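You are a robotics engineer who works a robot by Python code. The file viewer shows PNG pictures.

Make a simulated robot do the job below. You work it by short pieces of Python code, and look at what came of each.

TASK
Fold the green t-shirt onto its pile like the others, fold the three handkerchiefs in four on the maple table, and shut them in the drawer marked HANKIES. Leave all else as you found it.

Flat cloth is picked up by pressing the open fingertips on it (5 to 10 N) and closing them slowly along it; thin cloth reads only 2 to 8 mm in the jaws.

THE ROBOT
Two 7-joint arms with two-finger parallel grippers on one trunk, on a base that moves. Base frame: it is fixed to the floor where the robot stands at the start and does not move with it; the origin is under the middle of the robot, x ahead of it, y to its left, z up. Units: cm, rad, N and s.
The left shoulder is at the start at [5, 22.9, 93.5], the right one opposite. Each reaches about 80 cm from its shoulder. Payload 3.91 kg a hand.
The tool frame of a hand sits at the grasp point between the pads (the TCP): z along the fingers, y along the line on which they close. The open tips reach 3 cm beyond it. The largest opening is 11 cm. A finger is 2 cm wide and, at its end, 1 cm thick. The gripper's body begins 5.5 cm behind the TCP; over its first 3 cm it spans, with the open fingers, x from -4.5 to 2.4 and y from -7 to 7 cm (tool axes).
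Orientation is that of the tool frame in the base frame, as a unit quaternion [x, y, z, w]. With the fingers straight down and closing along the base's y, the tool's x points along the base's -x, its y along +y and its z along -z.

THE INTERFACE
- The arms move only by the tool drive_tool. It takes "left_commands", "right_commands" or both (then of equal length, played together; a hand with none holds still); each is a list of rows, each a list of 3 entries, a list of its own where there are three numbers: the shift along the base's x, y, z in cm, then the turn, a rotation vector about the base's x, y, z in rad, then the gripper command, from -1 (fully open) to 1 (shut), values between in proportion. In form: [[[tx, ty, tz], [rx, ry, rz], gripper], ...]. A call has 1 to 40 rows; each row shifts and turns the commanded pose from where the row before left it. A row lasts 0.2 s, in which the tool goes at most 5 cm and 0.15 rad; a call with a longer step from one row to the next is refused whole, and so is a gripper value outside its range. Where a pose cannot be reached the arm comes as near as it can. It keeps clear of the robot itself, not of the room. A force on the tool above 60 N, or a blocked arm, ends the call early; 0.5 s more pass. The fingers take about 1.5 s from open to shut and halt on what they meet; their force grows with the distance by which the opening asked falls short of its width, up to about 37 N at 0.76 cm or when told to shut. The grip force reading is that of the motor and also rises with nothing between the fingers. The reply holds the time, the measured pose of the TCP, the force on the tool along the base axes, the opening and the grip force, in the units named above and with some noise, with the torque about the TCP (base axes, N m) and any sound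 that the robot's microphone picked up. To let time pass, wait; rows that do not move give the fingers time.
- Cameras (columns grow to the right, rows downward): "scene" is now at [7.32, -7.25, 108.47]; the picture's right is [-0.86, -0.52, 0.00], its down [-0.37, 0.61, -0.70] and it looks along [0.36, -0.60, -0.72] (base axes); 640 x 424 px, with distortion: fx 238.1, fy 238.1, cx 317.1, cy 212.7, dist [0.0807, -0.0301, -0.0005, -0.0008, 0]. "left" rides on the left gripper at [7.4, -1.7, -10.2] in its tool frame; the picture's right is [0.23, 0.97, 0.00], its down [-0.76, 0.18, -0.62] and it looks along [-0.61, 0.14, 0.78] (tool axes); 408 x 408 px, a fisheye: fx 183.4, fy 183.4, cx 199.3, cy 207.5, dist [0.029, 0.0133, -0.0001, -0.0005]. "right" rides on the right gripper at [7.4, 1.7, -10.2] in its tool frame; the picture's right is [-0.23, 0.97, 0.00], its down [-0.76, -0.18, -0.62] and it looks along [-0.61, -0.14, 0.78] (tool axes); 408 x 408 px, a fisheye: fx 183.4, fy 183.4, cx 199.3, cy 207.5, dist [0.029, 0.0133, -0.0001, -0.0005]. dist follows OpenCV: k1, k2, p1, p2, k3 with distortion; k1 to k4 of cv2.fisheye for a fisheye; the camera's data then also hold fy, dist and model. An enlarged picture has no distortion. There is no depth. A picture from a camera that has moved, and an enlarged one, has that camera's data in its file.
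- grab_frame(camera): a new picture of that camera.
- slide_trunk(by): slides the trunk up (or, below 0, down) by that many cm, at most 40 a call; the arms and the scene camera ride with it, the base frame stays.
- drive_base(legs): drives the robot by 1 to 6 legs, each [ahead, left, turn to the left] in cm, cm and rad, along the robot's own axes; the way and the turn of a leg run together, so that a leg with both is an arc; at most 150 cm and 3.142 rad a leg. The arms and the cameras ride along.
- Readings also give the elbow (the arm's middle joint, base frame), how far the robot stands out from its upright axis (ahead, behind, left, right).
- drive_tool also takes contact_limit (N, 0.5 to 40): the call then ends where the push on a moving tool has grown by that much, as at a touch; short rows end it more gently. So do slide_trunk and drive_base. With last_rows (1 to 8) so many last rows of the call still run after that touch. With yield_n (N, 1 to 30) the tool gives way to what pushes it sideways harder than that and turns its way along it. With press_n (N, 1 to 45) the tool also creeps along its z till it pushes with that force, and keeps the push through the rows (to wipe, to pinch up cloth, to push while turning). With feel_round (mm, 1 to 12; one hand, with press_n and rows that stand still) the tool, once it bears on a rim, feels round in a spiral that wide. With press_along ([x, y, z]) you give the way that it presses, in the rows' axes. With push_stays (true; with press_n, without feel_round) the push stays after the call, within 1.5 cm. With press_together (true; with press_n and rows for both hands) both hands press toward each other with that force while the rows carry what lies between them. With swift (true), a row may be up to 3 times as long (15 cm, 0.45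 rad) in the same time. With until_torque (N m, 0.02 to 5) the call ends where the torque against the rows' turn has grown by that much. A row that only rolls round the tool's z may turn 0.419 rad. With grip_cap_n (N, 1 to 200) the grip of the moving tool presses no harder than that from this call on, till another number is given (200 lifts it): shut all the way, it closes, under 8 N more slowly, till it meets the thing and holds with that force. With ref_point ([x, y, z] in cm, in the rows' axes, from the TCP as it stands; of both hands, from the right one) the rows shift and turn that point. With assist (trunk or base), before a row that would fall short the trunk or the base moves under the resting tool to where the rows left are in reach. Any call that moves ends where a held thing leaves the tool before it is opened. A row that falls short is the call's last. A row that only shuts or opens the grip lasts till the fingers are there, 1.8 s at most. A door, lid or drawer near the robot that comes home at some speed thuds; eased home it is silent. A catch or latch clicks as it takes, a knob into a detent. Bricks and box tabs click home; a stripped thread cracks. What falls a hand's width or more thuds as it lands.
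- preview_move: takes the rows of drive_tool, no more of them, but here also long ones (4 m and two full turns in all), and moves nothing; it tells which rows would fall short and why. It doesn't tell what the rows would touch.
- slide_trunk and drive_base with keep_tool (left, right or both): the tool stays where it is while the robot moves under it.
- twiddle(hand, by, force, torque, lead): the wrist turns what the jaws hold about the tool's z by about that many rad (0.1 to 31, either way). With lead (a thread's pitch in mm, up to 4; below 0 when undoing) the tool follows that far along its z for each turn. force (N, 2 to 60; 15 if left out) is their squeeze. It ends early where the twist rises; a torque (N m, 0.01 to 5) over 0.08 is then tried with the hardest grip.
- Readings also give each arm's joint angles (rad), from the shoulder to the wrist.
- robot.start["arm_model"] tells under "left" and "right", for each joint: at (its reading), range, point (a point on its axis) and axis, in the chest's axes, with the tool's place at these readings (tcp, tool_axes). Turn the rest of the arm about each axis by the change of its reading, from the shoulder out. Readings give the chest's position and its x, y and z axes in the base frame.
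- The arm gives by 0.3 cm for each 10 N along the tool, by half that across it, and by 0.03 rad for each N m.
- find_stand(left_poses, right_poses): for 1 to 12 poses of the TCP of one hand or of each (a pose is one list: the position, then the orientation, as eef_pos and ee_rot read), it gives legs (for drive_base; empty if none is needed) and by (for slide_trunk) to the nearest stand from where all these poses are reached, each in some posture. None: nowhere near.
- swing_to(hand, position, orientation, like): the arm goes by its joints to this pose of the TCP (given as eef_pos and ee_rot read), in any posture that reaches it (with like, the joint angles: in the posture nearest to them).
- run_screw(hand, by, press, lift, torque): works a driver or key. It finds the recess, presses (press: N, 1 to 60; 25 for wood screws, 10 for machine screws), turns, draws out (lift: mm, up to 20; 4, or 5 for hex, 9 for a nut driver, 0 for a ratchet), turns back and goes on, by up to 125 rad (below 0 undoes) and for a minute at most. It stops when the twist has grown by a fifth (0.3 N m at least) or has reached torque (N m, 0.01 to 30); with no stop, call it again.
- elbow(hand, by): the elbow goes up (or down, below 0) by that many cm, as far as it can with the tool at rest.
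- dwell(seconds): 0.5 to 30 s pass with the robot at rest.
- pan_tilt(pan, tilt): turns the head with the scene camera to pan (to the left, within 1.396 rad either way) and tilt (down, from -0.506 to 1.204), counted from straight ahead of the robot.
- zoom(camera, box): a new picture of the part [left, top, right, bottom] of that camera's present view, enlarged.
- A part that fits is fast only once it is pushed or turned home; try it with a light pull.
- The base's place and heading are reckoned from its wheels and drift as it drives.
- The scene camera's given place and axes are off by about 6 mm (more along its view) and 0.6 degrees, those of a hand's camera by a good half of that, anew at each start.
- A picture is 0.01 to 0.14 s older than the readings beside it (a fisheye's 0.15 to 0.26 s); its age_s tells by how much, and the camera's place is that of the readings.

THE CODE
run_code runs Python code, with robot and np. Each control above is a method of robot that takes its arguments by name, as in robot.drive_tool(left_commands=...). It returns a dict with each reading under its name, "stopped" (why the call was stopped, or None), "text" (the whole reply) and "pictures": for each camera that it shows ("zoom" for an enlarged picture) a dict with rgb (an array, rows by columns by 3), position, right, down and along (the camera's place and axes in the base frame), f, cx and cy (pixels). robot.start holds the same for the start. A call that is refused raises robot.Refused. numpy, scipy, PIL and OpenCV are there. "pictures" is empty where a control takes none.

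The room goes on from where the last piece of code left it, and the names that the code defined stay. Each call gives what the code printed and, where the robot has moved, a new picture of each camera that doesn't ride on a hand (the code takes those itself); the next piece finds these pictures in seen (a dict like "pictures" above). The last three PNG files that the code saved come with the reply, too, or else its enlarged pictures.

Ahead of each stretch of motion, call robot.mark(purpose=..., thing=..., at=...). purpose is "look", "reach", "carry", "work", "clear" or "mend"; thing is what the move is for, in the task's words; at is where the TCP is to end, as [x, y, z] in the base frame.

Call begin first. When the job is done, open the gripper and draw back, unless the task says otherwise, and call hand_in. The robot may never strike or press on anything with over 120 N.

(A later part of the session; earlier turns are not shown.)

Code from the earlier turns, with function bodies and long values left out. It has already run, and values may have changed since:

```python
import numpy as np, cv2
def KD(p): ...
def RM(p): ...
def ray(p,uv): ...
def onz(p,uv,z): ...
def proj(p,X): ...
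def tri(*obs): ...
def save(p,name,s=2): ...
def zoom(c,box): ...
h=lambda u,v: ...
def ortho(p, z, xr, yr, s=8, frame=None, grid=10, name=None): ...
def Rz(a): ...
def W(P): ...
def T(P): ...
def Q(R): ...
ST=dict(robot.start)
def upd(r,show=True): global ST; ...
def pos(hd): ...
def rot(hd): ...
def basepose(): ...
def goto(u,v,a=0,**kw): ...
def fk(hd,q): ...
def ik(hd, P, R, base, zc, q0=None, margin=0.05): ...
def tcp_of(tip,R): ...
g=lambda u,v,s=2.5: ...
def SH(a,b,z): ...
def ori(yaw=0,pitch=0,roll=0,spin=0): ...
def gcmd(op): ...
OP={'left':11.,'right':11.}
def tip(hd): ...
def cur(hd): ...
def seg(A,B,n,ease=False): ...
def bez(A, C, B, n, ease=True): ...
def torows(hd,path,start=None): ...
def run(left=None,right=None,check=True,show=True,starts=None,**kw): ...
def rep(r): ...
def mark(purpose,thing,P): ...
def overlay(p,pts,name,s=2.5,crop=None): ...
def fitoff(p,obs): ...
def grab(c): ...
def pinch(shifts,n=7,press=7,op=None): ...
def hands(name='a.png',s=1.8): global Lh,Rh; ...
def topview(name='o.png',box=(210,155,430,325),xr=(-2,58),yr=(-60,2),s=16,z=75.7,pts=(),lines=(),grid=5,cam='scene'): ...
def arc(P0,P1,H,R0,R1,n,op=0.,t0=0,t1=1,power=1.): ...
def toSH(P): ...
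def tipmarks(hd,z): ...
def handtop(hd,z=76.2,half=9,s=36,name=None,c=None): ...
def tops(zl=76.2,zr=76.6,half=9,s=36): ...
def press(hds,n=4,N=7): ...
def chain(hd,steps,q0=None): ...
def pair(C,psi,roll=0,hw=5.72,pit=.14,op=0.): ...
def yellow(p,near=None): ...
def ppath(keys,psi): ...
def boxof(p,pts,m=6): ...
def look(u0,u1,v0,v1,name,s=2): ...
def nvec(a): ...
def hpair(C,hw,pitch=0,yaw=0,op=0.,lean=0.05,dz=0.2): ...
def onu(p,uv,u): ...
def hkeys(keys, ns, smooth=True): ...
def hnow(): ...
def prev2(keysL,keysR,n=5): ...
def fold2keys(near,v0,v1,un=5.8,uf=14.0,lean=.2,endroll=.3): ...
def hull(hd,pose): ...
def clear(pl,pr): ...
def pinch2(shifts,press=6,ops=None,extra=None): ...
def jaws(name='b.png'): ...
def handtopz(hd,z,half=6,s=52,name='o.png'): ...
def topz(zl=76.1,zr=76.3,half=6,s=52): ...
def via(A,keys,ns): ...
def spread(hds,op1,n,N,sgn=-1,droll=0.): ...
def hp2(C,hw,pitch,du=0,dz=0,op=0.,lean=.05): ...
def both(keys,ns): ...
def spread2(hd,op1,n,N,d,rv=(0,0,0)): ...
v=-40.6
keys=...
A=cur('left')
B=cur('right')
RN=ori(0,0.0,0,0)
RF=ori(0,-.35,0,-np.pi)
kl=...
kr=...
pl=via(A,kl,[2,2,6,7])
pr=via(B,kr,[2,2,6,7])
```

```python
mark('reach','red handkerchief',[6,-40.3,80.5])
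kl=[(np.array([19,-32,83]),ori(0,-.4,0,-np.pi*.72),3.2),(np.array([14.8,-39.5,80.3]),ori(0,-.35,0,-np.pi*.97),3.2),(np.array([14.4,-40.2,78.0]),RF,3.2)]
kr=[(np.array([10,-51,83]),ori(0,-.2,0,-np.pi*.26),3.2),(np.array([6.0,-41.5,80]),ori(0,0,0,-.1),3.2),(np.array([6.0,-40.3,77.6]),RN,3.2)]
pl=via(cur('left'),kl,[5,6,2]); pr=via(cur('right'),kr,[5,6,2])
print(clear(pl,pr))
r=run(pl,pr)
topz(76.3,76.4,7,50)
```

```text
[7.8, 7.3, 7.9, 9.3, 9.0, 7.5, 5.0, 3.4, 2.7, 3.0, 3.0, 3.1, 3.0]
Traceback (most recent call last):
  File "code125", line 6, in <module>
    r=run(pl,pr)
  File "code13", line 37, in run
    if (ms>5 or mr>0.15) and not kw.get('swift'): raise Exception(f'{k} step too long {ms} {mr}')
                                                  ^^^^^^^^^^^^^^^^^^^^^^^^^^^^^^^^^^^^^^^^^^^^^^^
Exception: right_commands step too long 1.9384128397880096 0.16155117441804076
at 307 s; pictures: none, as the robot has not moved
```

```python
print(tip('left'),tip('right'),OP)
pl=via(cur('left'),kl,[6,6,2]); pr=via(cur('right'),kr,[6,6,2])
print(clear(pl,pr))
r=run(pl,pr)
topz(76.3,76.4,7,50)
```

```text
[ 17.94 -29.11  78.48] [ 17.6  -52.24  78.76] {'left': 3.0, 'right': 3.0}
[8.0, 7.3, 7.5, 8.3, 9.3, 9.1, 7.5, 5.0, 3.4, 2.7, 3.0, 3.0, 3.1, 3.0]
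t=310.0 stop=None | l tip[ 14.35 -40.22  78.06] F=[ 0.2  -0.25 -0.4 ] gap=3.04 gf=0.0 | r tip[  6.04 -40.26  77.56] F=[-0.19 -0.07  0.  ] gap=3.27 gf=0.0 
   >> ['stops so far: 2']
at 310 s; pictures: scene, o.png
```

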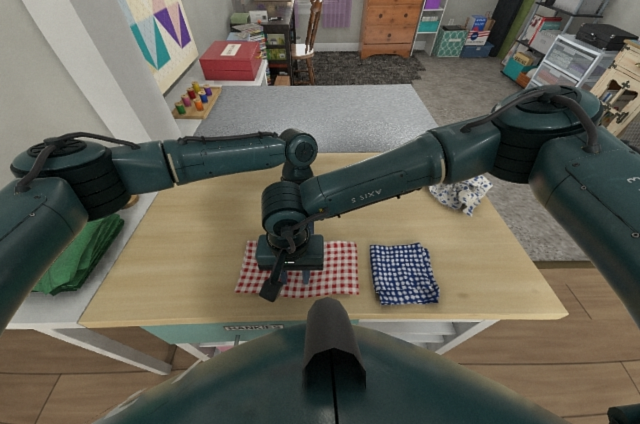

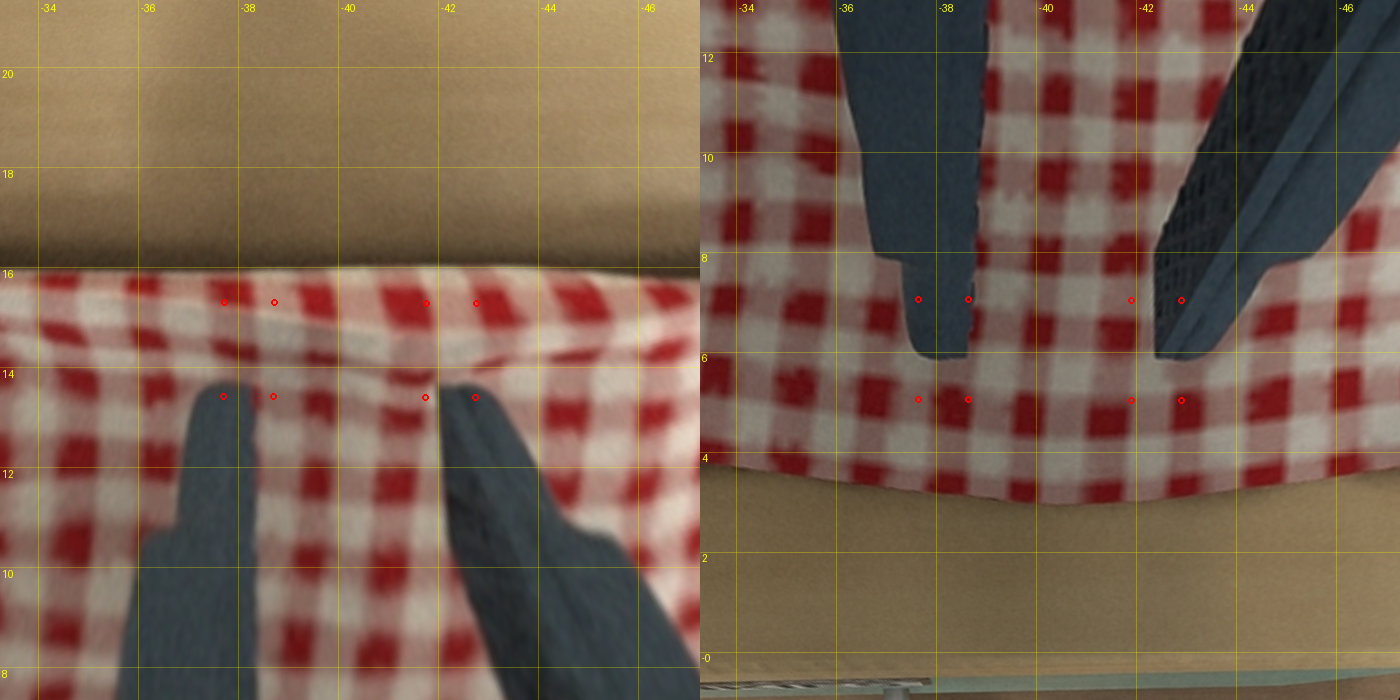

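```python
print(tip('left'),tip('right'),OP)
pl=seg(cur('left'),(np.array([14.2,-39.95,76.55]),RF,3.2),2); pr=seg(cur('right'),(np.array([6.4,-40.45,76.35]),RN,3.2),2)
print(clear(pl,pr))
run(pl,pr)
press(['left','right'],3,8)
print(ST['left_wrist_torque'],ST['right_wrist_torque'])
mark('work','red handkerchief',[6.4,-40.4,79.2])
pinch({'left':[0,0,0],'right':[0,0,0]},n=6,press=8)
Lz=zoom('left',[115,110,275,270]);Rz_=zoom('right',[100,100,260,260]); save(np.hstack([Lz['rgb'],Rz_['rgb']]),'b.png',1.8)
Z=topview('c.png',box=(230,200,400,325),xr=(-2,22),yr=(-60,-22),s=28,z=76.2,grid=2)
```

```text
[ 14.35 -40.22  78.06] [  6.04 -40.26  77.56] {'left': 3.2, 'right': 3.2}
[2.7, 2.4]
t=310.9 stop=None | l tip[ 14.18 -39.86  76.5 ] F=[ 0.16 -0.15  0.  ] gap=3.04 gf=0.1 | r tip[  6.36 -40.44  76.33] F=[-0.01  0.32  0.  ] gap=3.27 gf=0.0 
   >> ['stops so far: 2']
t=311.8 stop=None | l tip[ 14.23 -39.92  76.36] F=[-2.19  1.33 10.9 ] gap=3.04 gf=0.0 | r tip[  6.36 -40.46  76.12] F=[ 0.16 -1.32 11.9 ] gap=3.0 gf=1.4 
   >> ['stops so far: 2']
[0.11, 0.11, 0.01] [-0.12, 0.12, 0.0]
t=314.8 stop=None | l tip[ 14.21 -39.99  76.41] F=[-1.19 -0.54  7.9 ] gap=0.17 gf=37.1 | r tip[  6.42 -40.46  76.14] F=[ 0.69 -1.02  6.7 ] gap=0.17 gf=36.7 
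   >> ['stops so far: 2']
at 315 s; pictures: scene, b.png, c.png
```

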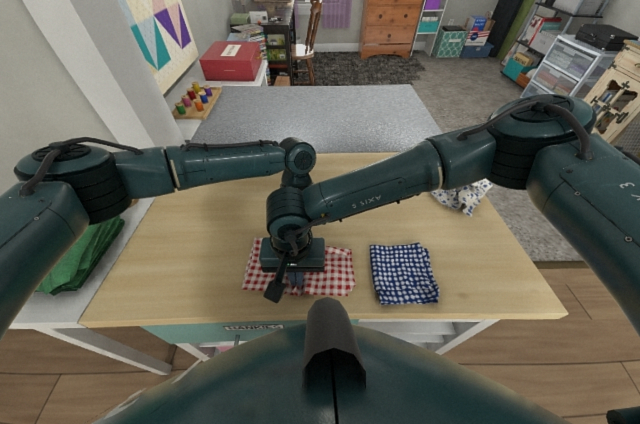

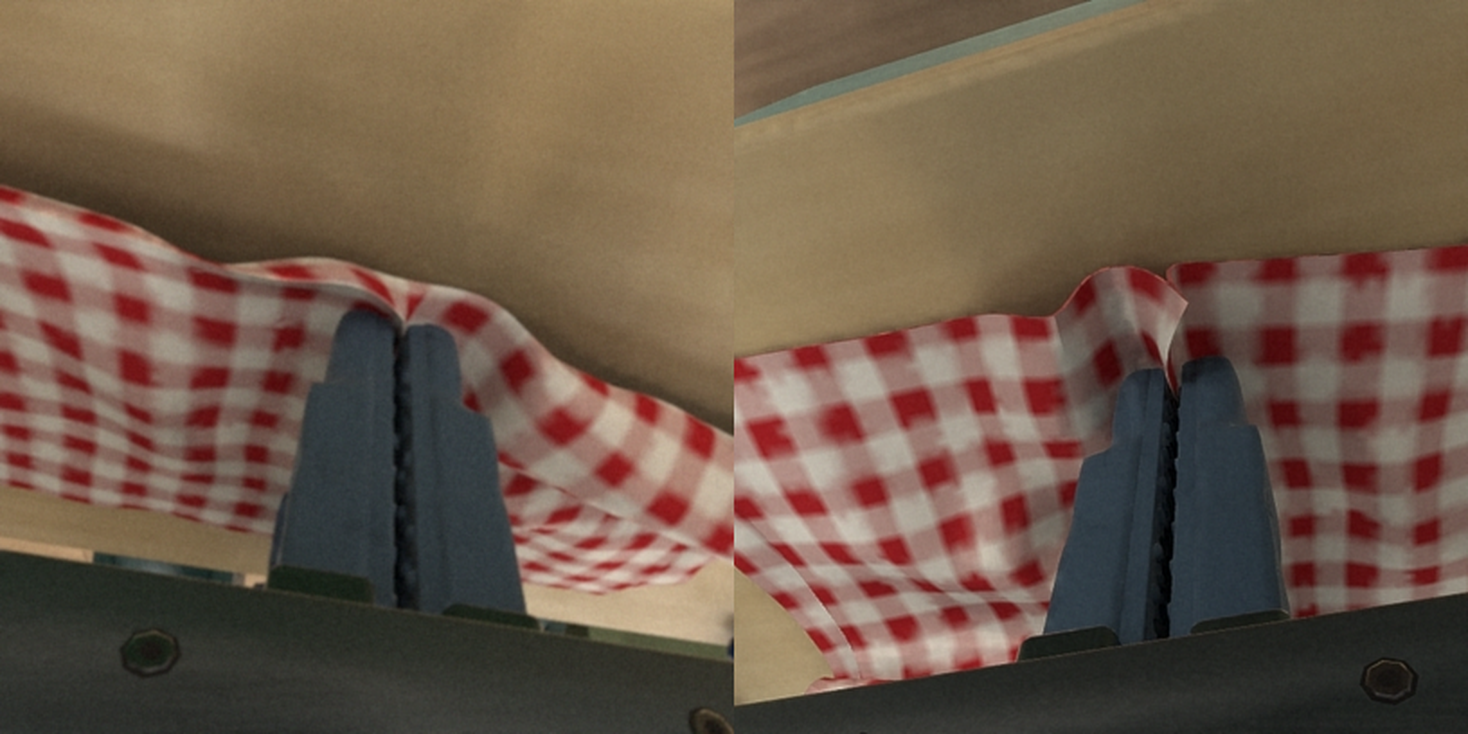

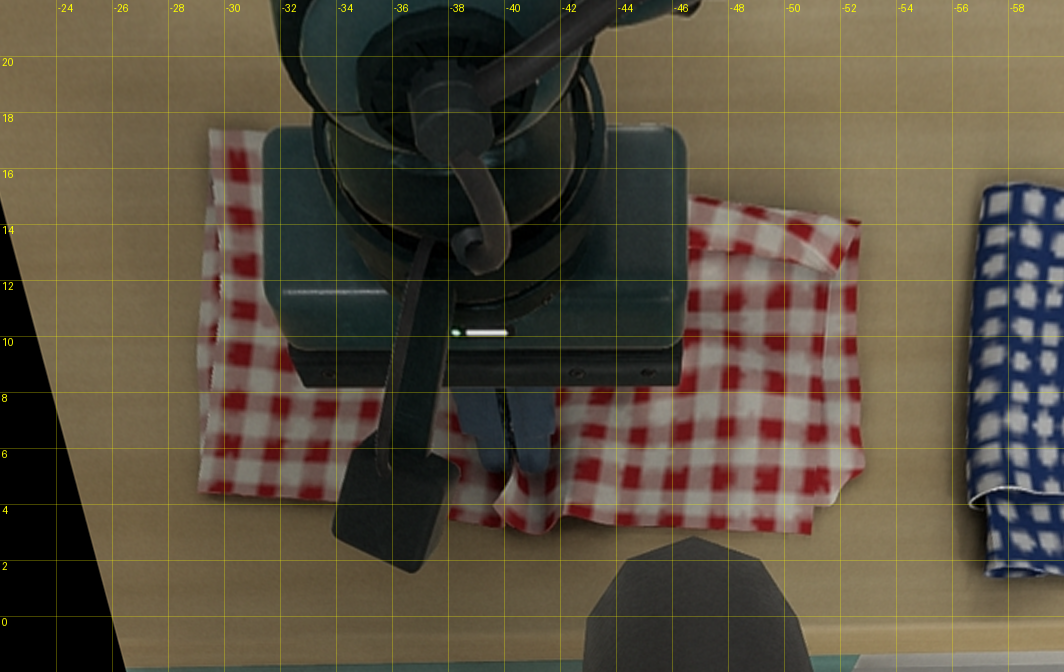

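```python
A=cur('left');B=cur('right')
r=run(seg(A,(A[0]+[0,0,5],RF,0.),3),seg(B,(B[0]+[0,0,5],RN,0.),3))
hands('a.png')
Z=topview('c.png',box=(230,200,400,325),xr=(-2,22),yr=(-60,-22),s=28,z=76.2,grid=2)
```

```text
t=315.9 stop=None | l tip[ 14.24 -39.91  81.05] F=[ 0.03 -0.09 -0.7 ] gap=0.17 gf=37.1 | r tip[  6.4  -40.5   80.81] F=[ 0.67 -0.08 -0.4 ] gap=0.17 gf=36.5 
   >> ['stops so far: 2']
at 316 s; pictures: scene, a.png, c.png
```

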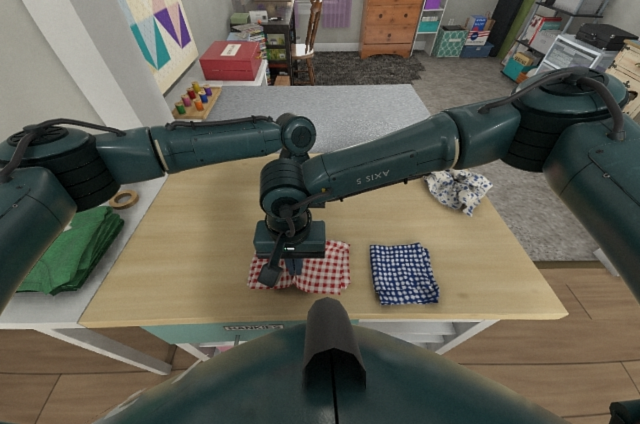

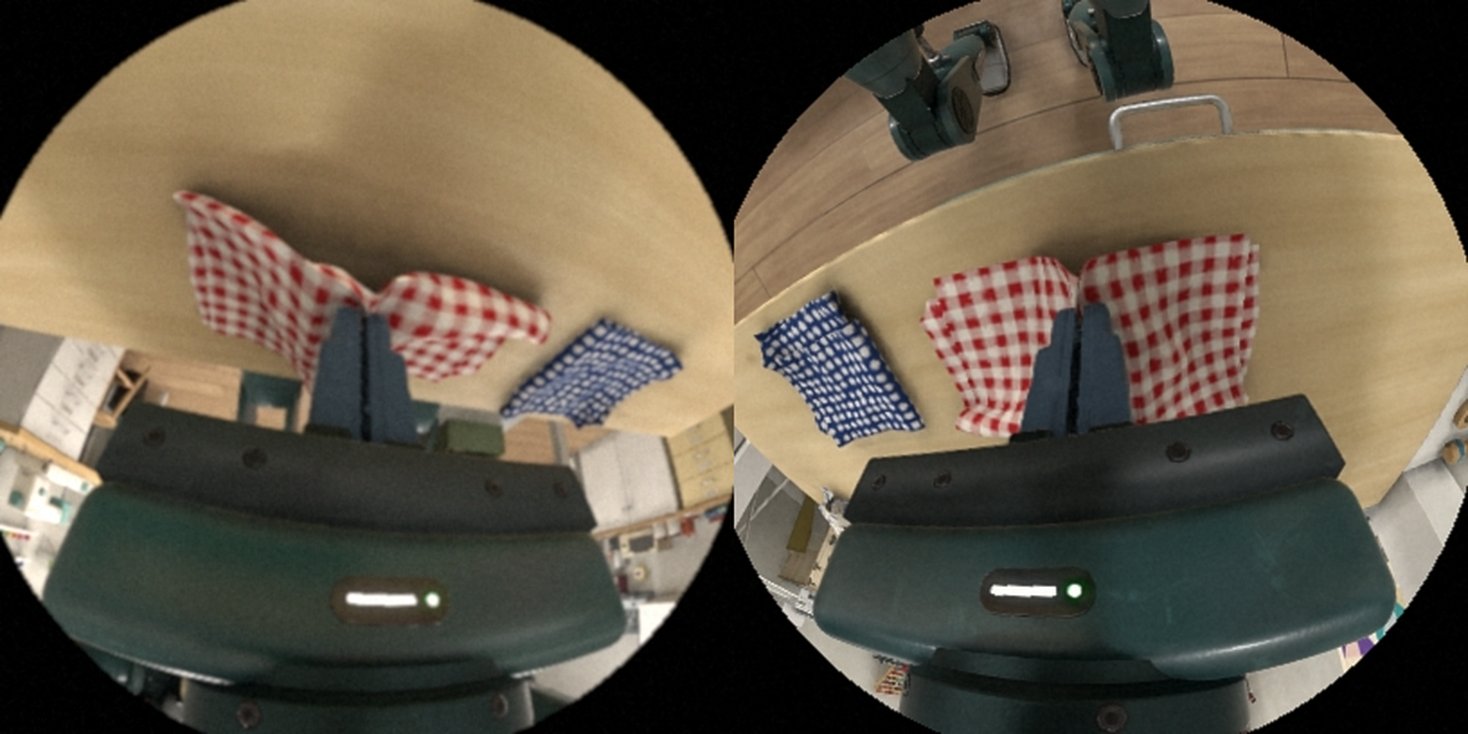

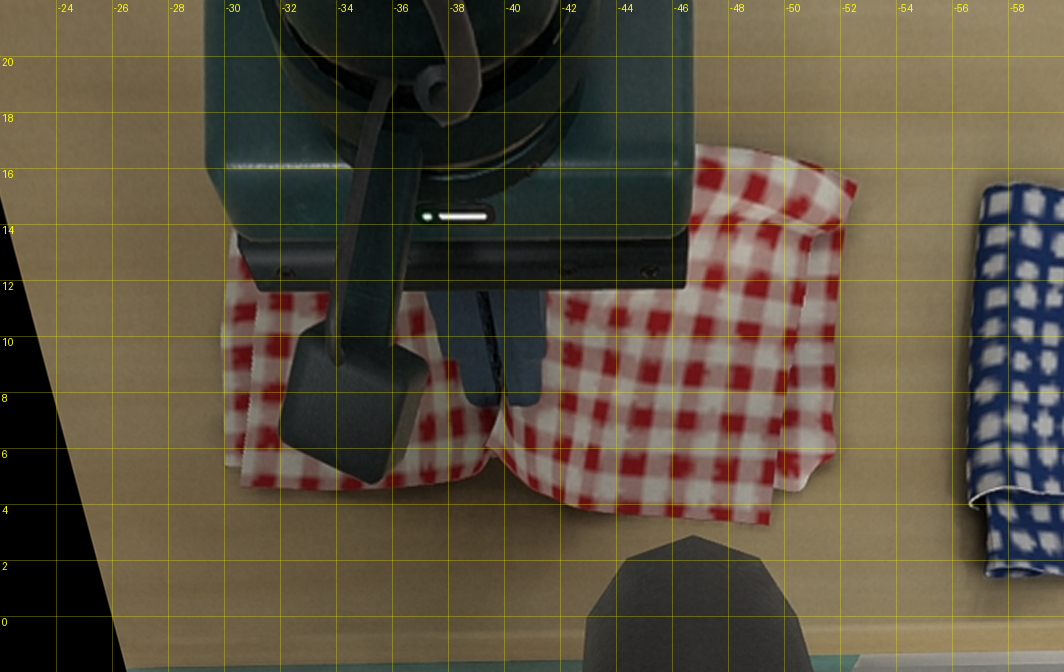

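```python
mark('mend','red handkerchief',[6.4,-40.4,79.2])
A=cur('left');B=cur('right')
r=run(seg(A,(np.array([14.2,-39.95,76.6]),RF,0.),4),seg(B,(np.array([6.4,-40.45,76.35]),RN,0.),4))
n=10; a={}
for hd in('left','right'):
    a[hd+'_commands']=[[[0,0,0],[0,0,0],1]]+[[[0,0,0],[0,0,0],gcmd(8.0*(i+1)/n)] for i in range(n)]; OP[hd]=8.0
upd(robot.drive_tool(**a,press_n=4,press_along=[0,0,-1]))
print(ST['left_wrist_torque'],ST['right_wrist_torque'])
hands('a.png')
Z=topview('c.png',box=(230,200,400,325),xr=(-2,22),yr=(-60,-22),s=28,z=76.2,grid=2)
```

```text
t=317.4 stop=None | l tip[ 14.16 -39.93  76.53] F=[ 0.17 -0.47 -0.1 ] gap=0.17 gf=36.7 | r tip[  6.35 -40.46  76.35] F=[-0.27  0.44  0.1 ] gap=0.17 gf=36.7 
   >> ['stops so far: 2']
t=320.3 stop=None | l tip[ 14.24 -39.93  76.36] F=[0.05 0.44 3.2 ] gap=7.99 gf=0.1 | r tip[  6.33 -40.45  76.14] F=[-0.27  0.75  5.2 ] gap=7.95 gf=0.1 
   >> ['stops so far: 2']
[0.05, 0.03, 0.02] [-0.08, 0.06, -0.04]
at 320 s; pictures: scene, a.png, c.png
```

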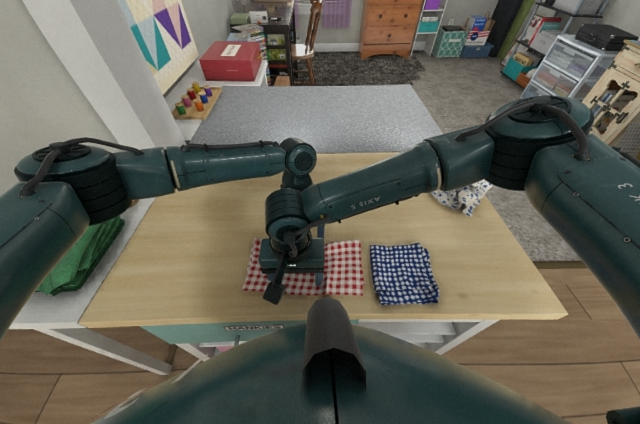

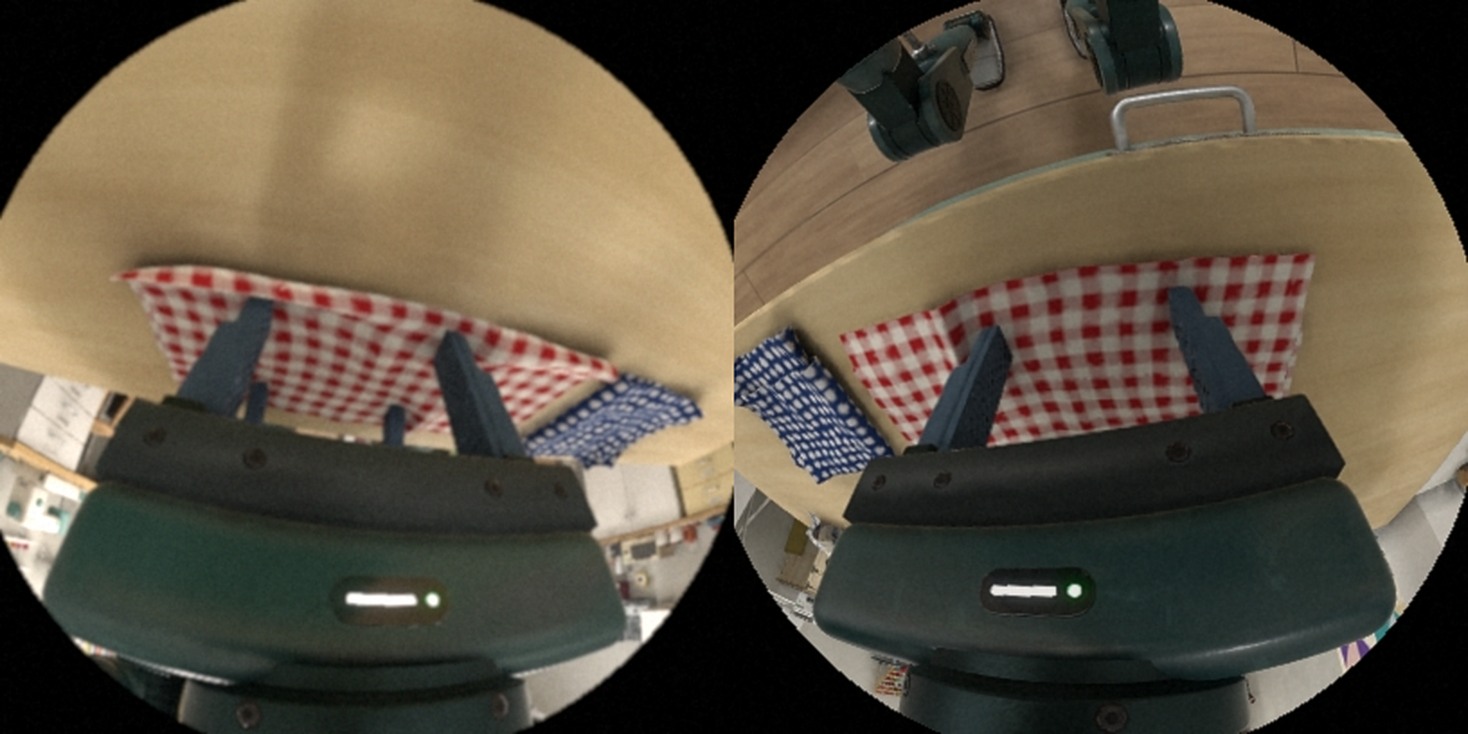

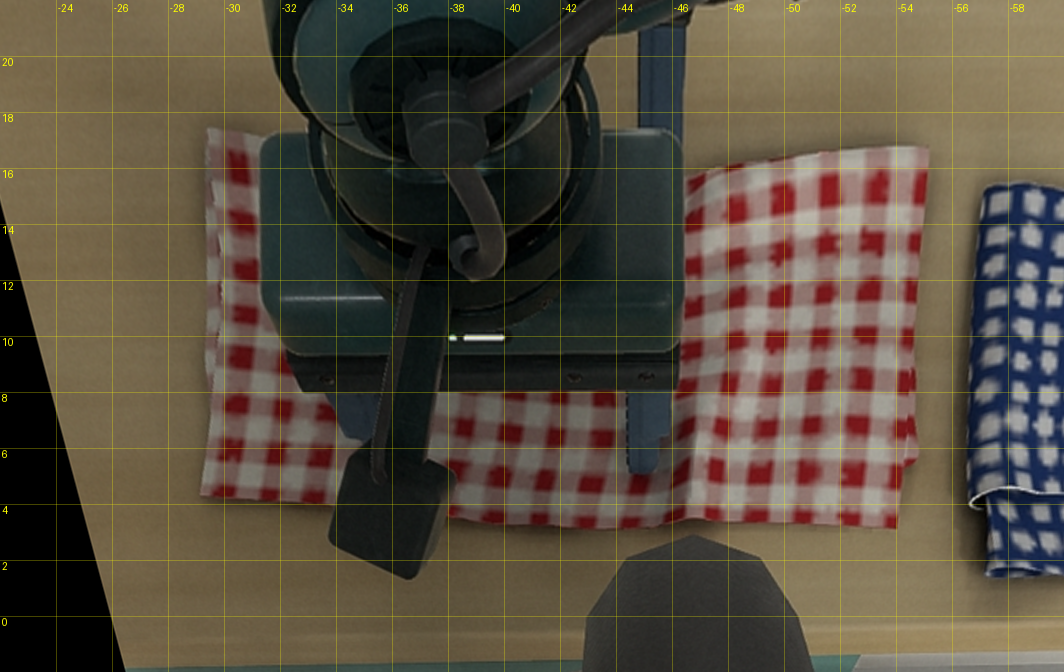

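```python
A=cur('left');B=cur('right')
pl=via(A,[(np.array([14.1,-40.5,77.8]),RF,8.),(np.array([14.1,-41.3,77.3]),RF,8.),(np.array([14.1,-41.3,76.5]),RF,8.)],[1,1,1])
pr=via(B,[(np.array([6.4,-41.0,77.6]),RN,8.),(np.array([6.4,-41.8,77.1]),RN,8.),(np.array([6.4,-41.8,76.3]),RN,8.)],[1,1,1])
run(pl,pr)
press(['left','right'],3,6)
print(ST['left_wrist_torque'],ST['right_wrist_torque'])
mark('work','red handkerchief',[6.4,-41.8,79.2])
pinch({'left':[0,0,0],'right':[0,0,0]},n=12,press=6)
Lz=zoom('left',[115,110,275,270]);Rz_=zoom('right',[100,100,260,260]); save(np.hstack([Lz['rgb'],Rz_['rgb']]),'b.png',1.8)
Z=topview('c.png',box=(230,200,400,325),xr=(-2,22),yr=(-60,-22),s=28,z=76.2,grid=2)
```

```text
t=321.4 stop=None | l tip[ 14.06 -41.31  76.38] F=[0.37 0.45 1.8 ] gap=8.02 gf=0.0 | r tip[  6.41 -41.78  76.21] F=[0.05 0.44 0.  ] gap=7.99 gf=0.0 
   >> ['stops so far: 2']
t=322.2 stop=None | l tip[ 14.06 -41.29  76.37] F=[-0.39  0.5   7.2 ] gap=8.02 gf=0.0 | r tip[  6.38 -41.79  76.15] F=[ 0.18 -0.79  6.6 ] gap=7.99 gf=0.3 
   >> ['stops so far: 2']
[0.1, 0.04, 0.01] [-0.07, 0.07, -0.02]
t=332.2 stop=None | l tip[ 14.08 -41.28  76.36] F=[-0.65  0.61  6.3 ] gap=0.26 gf=37.3 | r tip[  6.43 -41.78  76.16] F=[-0.31 -1.18  6.4 ] gap=0.3 gf=14.5 
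   >> ['stops so far: 2']
at 332 s; pictures: scene, b.png, c.png
```

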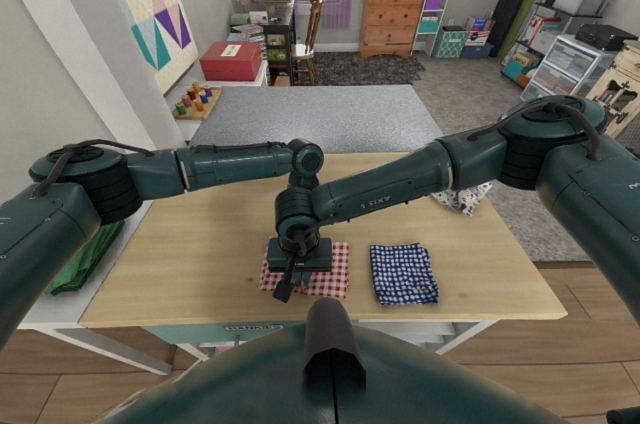

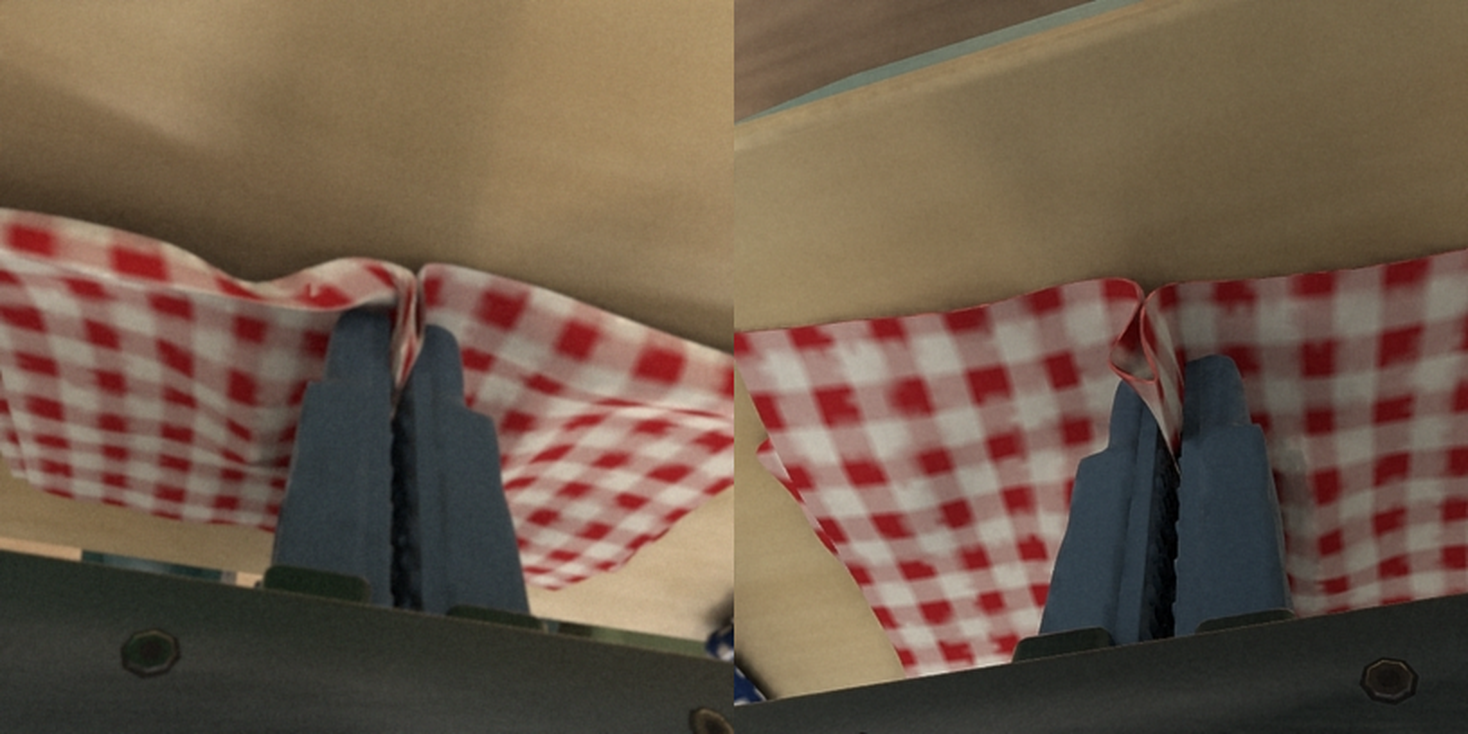

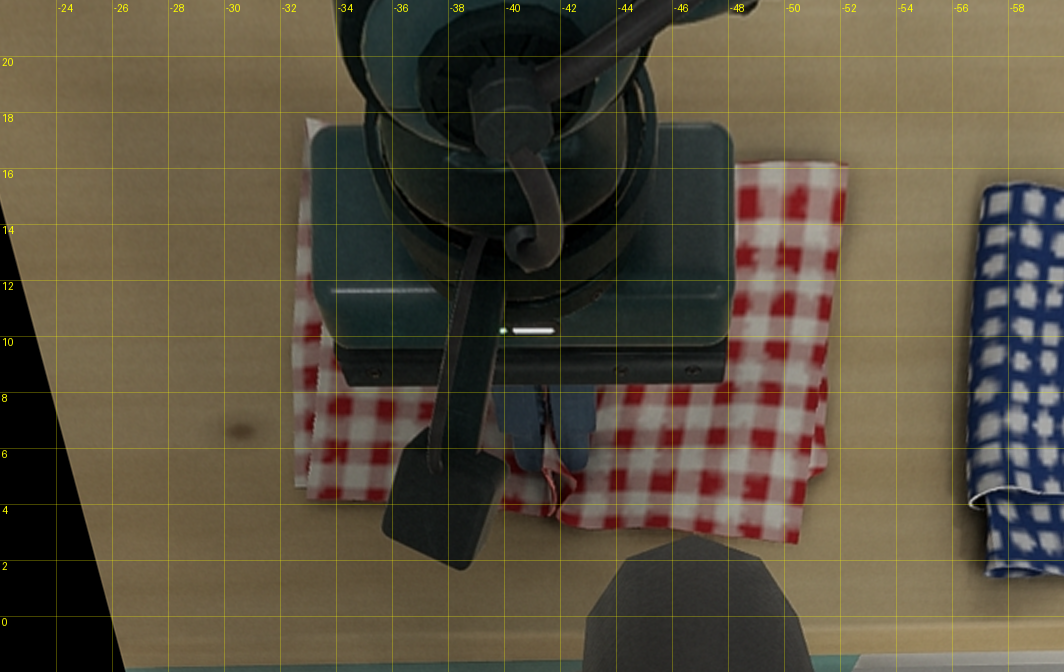

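```python
def nf(v,z,roll,uN=6.43,uF=14.08,op=0.,dv=.5,dzF=.25,pN=0.,pF=-.35):
    return (np.array([uF,v+dv,z+dzF]),ori(0,pF,roll,-np.pi),op),(np.array([uN,v,z]),ori(0,pN,roll,0),op)
keys=[nf(-41.3,82,0),nf(-38.5,87.6,0),nf(-40.5,85.8,.08),nf(-46.5,81.3,.25),nf(-50.0,77.5,.38)]
pl,pr=both(keys,[3,3,2,4,3])
print(clear(pl,pr))
print(robot.preview_move(left_commands=torows('left',pl),right_commands=torows('right',pr))['text'])
r=run(pl[:6],pr[:6])
hands('a.png'); look(0,20,-52,-28,'c.png',1.6)
```

```text
[2.3, 2.3, 2.3, 2.3, 2.3, 2.3, 2.3, 2.2, 2.2, 2.2, 2.1, 2.1, 2.0, 2.0, 1.9]
every row is in reach
t=333.8 stop=None | l tip[ 14.03 -38.55  86.94] F=[-0.15 -0.16 -0.8 ] gap=0.26 gf=36.7 | r tip[  6.39 -39.05  86.73] F=[ 0.03  0.22 -0.1 ] gap=0.3 gf=16.1 
   >> ['stops so far: 2']
at 335 s; pictures: scene, a.png, c.png
```

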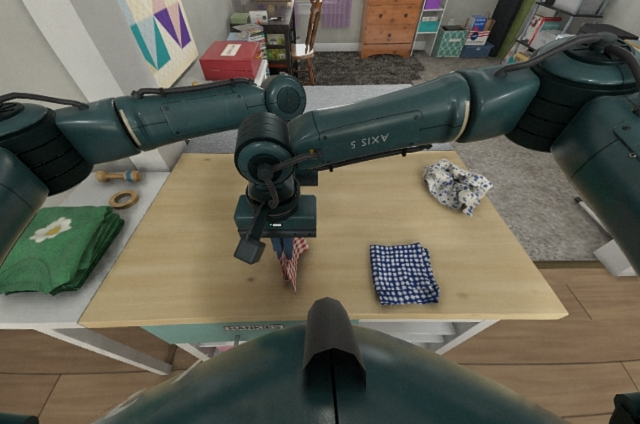

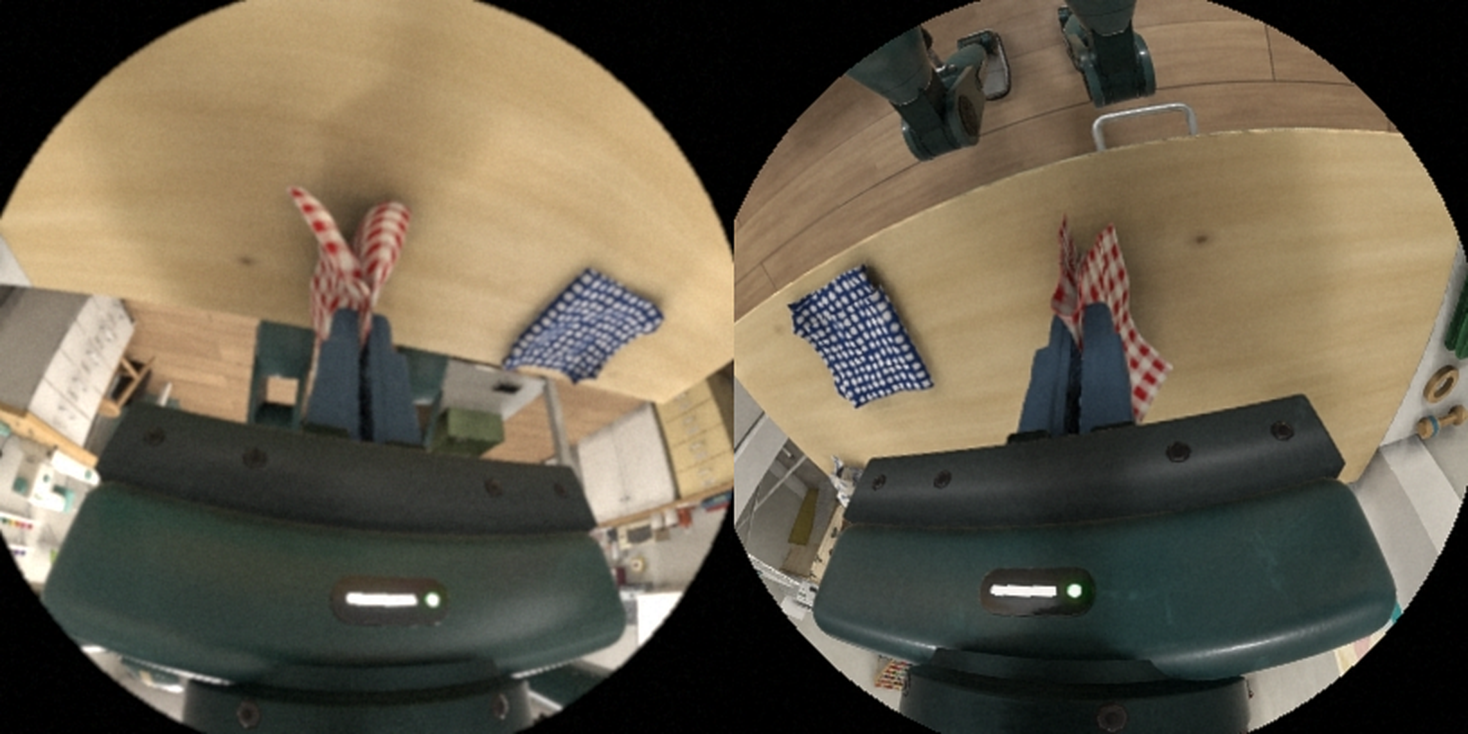

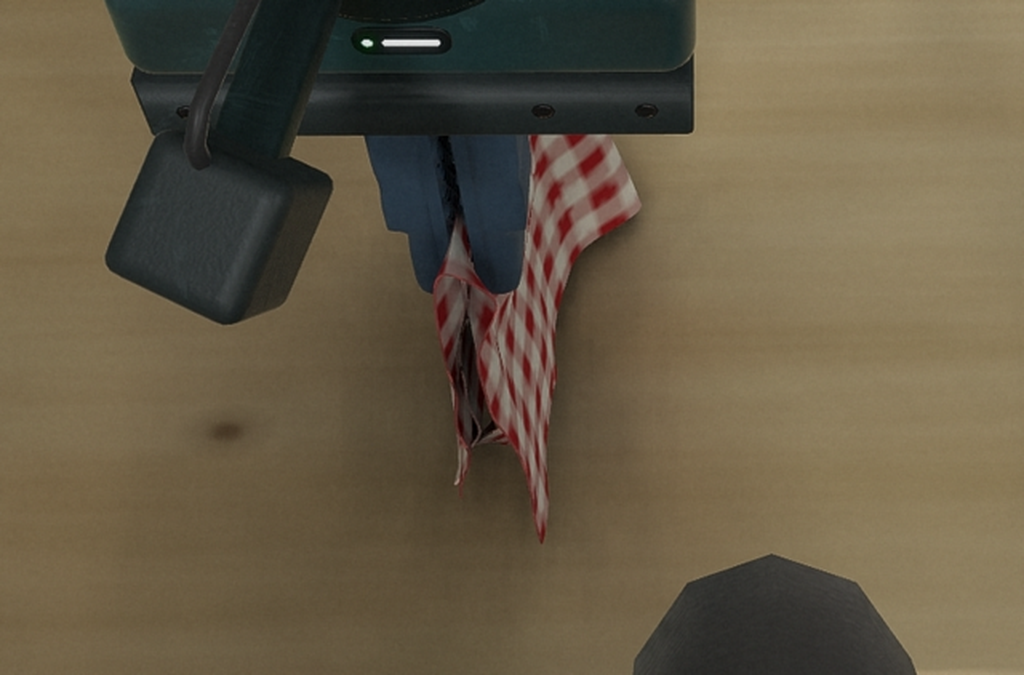

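```python
keys=[nf(-42,85.6,.08),nf(-47.6,81.4,.25),nf(-50.4,77.4,.38)]
pl,pr=both(keys,[2,4,3])
mark('work','red handkerchief',[6.4,-51.5,80.2])
r=run(pl,pr)
hands('a.png'); Z=topview('c.png',box=(260,200,430,325),xr=(-2,22),yr=(-66,-34),s=30,z=76.3,grid=2)
```

```text
t=336.8 stop=None | l tip[ 14.04 -49.88  77.54] F=[ 0.27 -0.44 -0.5 ] gap=0.26 gf=36.8 | r tip[  6.48 -50.34  77.39] F=[0.62 1.5  0.6 ] gap=0.3 gf=15.1 
   >> ['stops so far: 2']
at 337 s; pictures: scene, a.png, c.png
```

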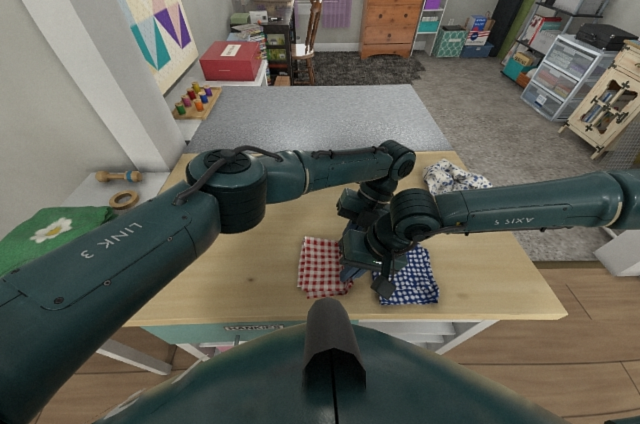

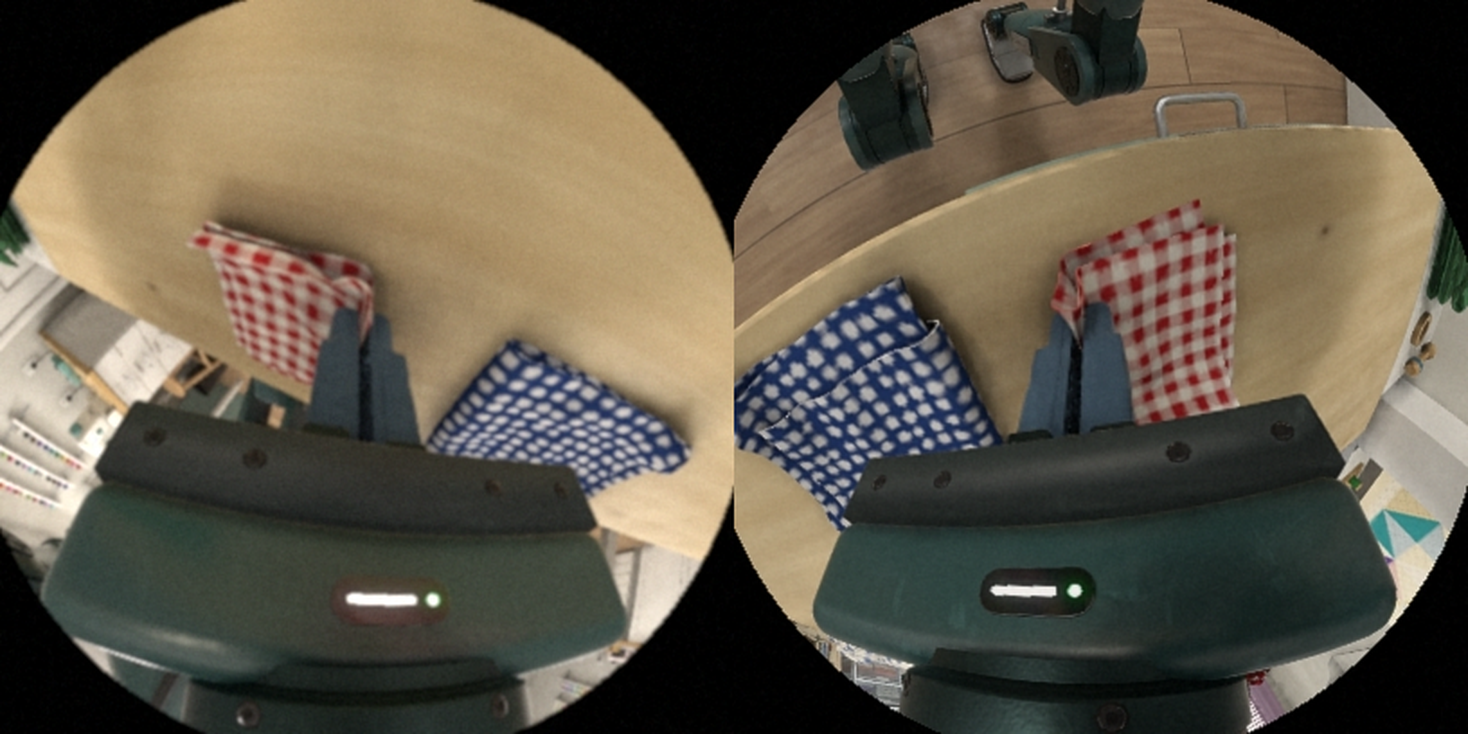

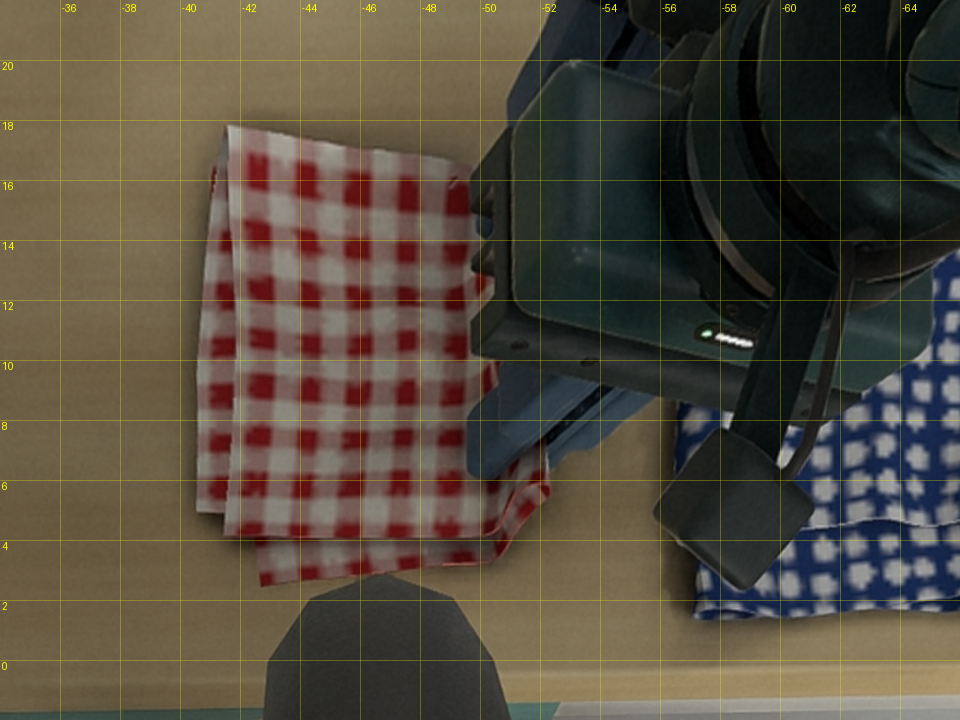

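```python
mark('clear','red handkerchief',[14,-50,90])
k1=nf(-51.2,77.9,.33,op=2.6); k2=nf(-55,79.6,.15,op=3.4)
kl=[k1[0],k2[0],(np.array([20,-50,86]),ori(0,-.2,0,-np.pi*.82),3.3),(np.array([21,-33,88]),ori(0,0,-.1,-np.pi/2),3.3)]
kr=[k1[1],k2[1],(np.array([8,-59,86]),ori(0,0,.1,-np.pi*.18),3.3),(np.array([20,-59,88]),ori(0,0,.1,-np.pi/2),3.3)]
pl=via(cur('left'),kl,[3,3,5,8]); pr=via(cur('right'),kr,[3,3,5,8])
print(clear(pl,pr))
r=run(pl,pr)
Z=topview('c.png',box=(260,200,450,325),xr=(-2,22),yr=(-74,-36),s=30,z=76.4,grid=2)
look(20,50,-98,-74,'a.png',1.8)
```

```text
[1.9, 1.9, 2.0, 2.0, 2.1, 2.4, 2.4, 2.9, 3.4, 3.9, 4.6, 5.3, 6.3, 7.0, 8.3, 8.7, 9.9, 11.8, 14.4]
t=341.2 stop=None | l tip[ 21.01 -32.99  88.06] F=[ 0.49 -0.46 -0.4 ] gap=3.46 gf=0.1 | r tip[ 19.92 -58.95  87.99] F=[0.09 0.35 0.1 ] gap=3.46 gf=0.0 
   >> ['stops so far: 2']
at 341 s; pictures: scene, c.png, a.png
```

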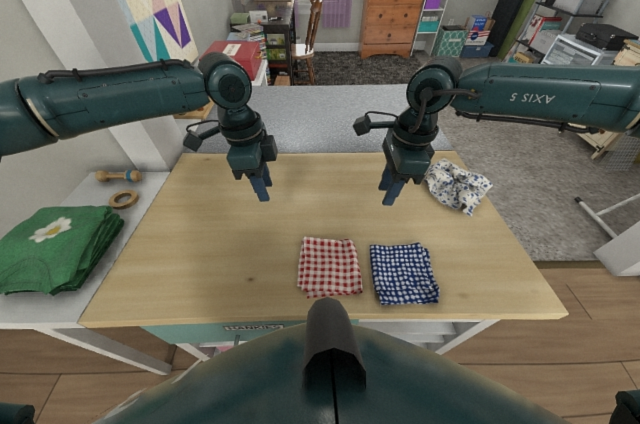

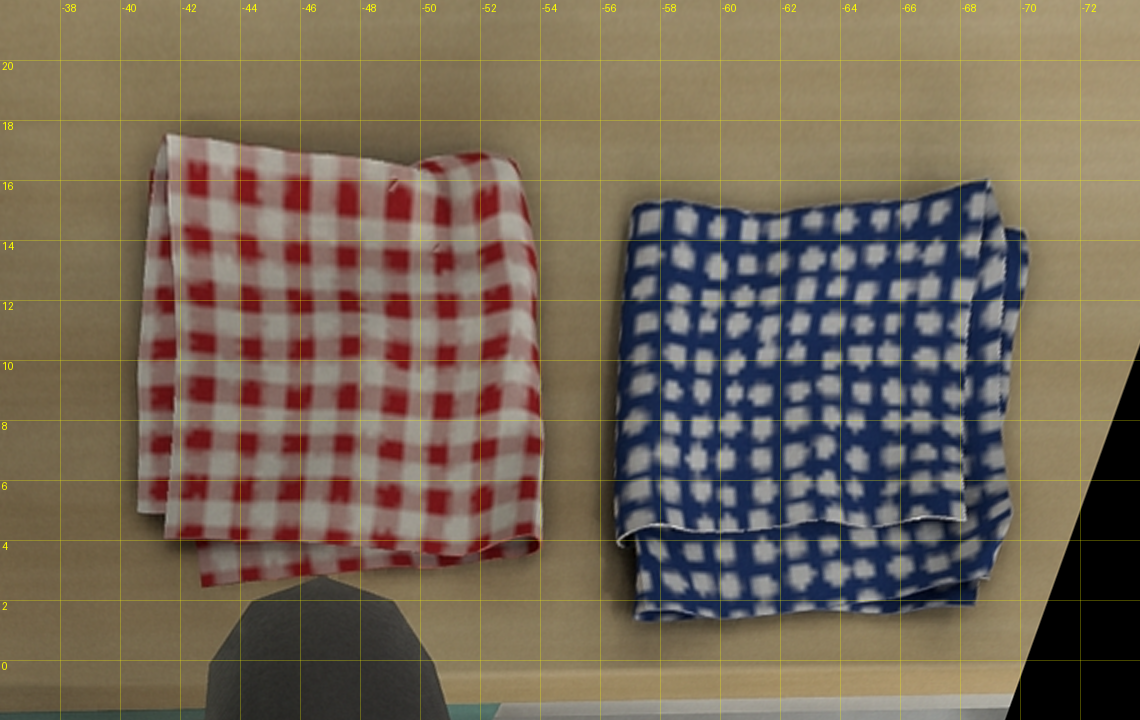

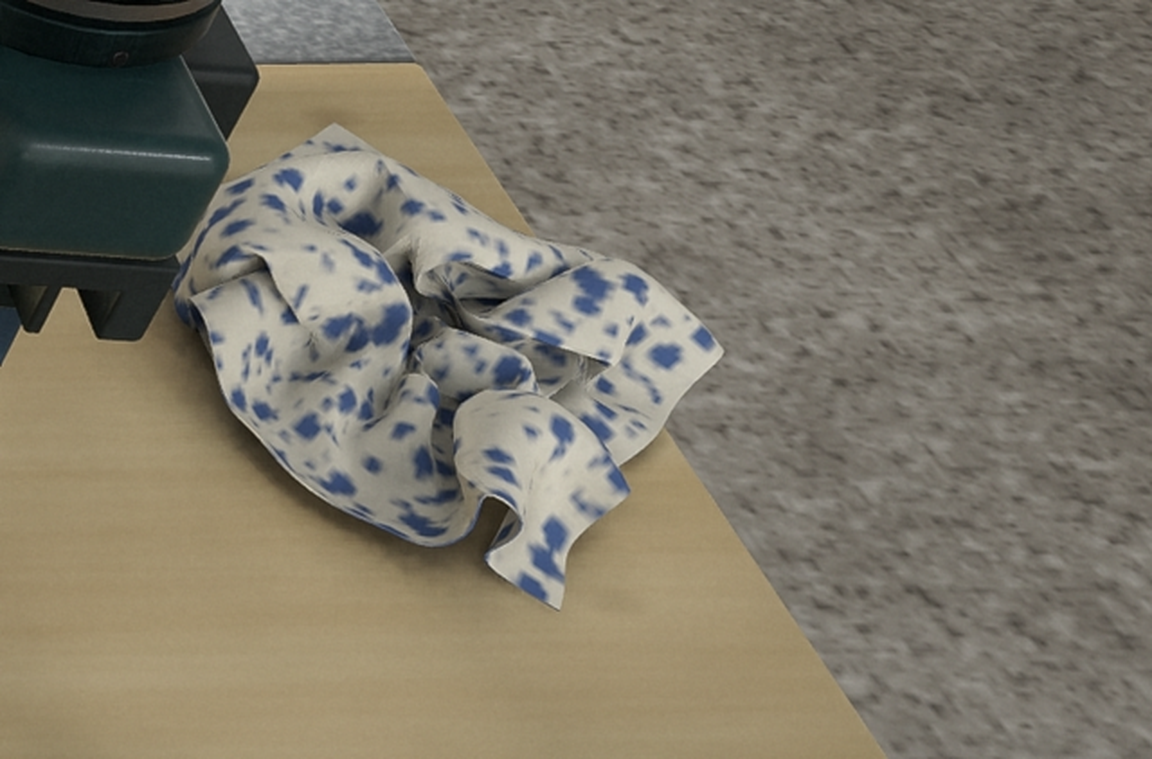

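```python
pS=grab('scene'); W1=zoom('scene',boxof(pS,[[u,v,z] for u in(20,50) for v in(-98,-74) for z in(76,79)],2))
mark('reach','white handkerchief',[21,-69,91])
goto(-27.6,-80.5)
W2=look(20,50,-98,-72,'a.png',1.8)
Z=topview('c.png',box=(280,140,400,230),xr=(20,52),yr=(-100,-70),s=28,z=76.2,grid=2)
hands('b.png')
```

```text
t=344.9 stop=None | l tip[ 21.32 -69.55  88.04] F=[ 0.36 -0.4  -0.4 ] gap=3.46 gf=0.0 | r tip[ 20.27 -95.52  87.98] F=[0.14 0.48 0.3 ] gap=3.46 gf=0.0 
   >> ['stops so far: 2']
base (array([-27.34, -81.63]), 0.0040000000000000036) [54.0, 30.0, 45.0, 47.0]
at 345 s; pictures: scene, a.png, c.png, b.png
```

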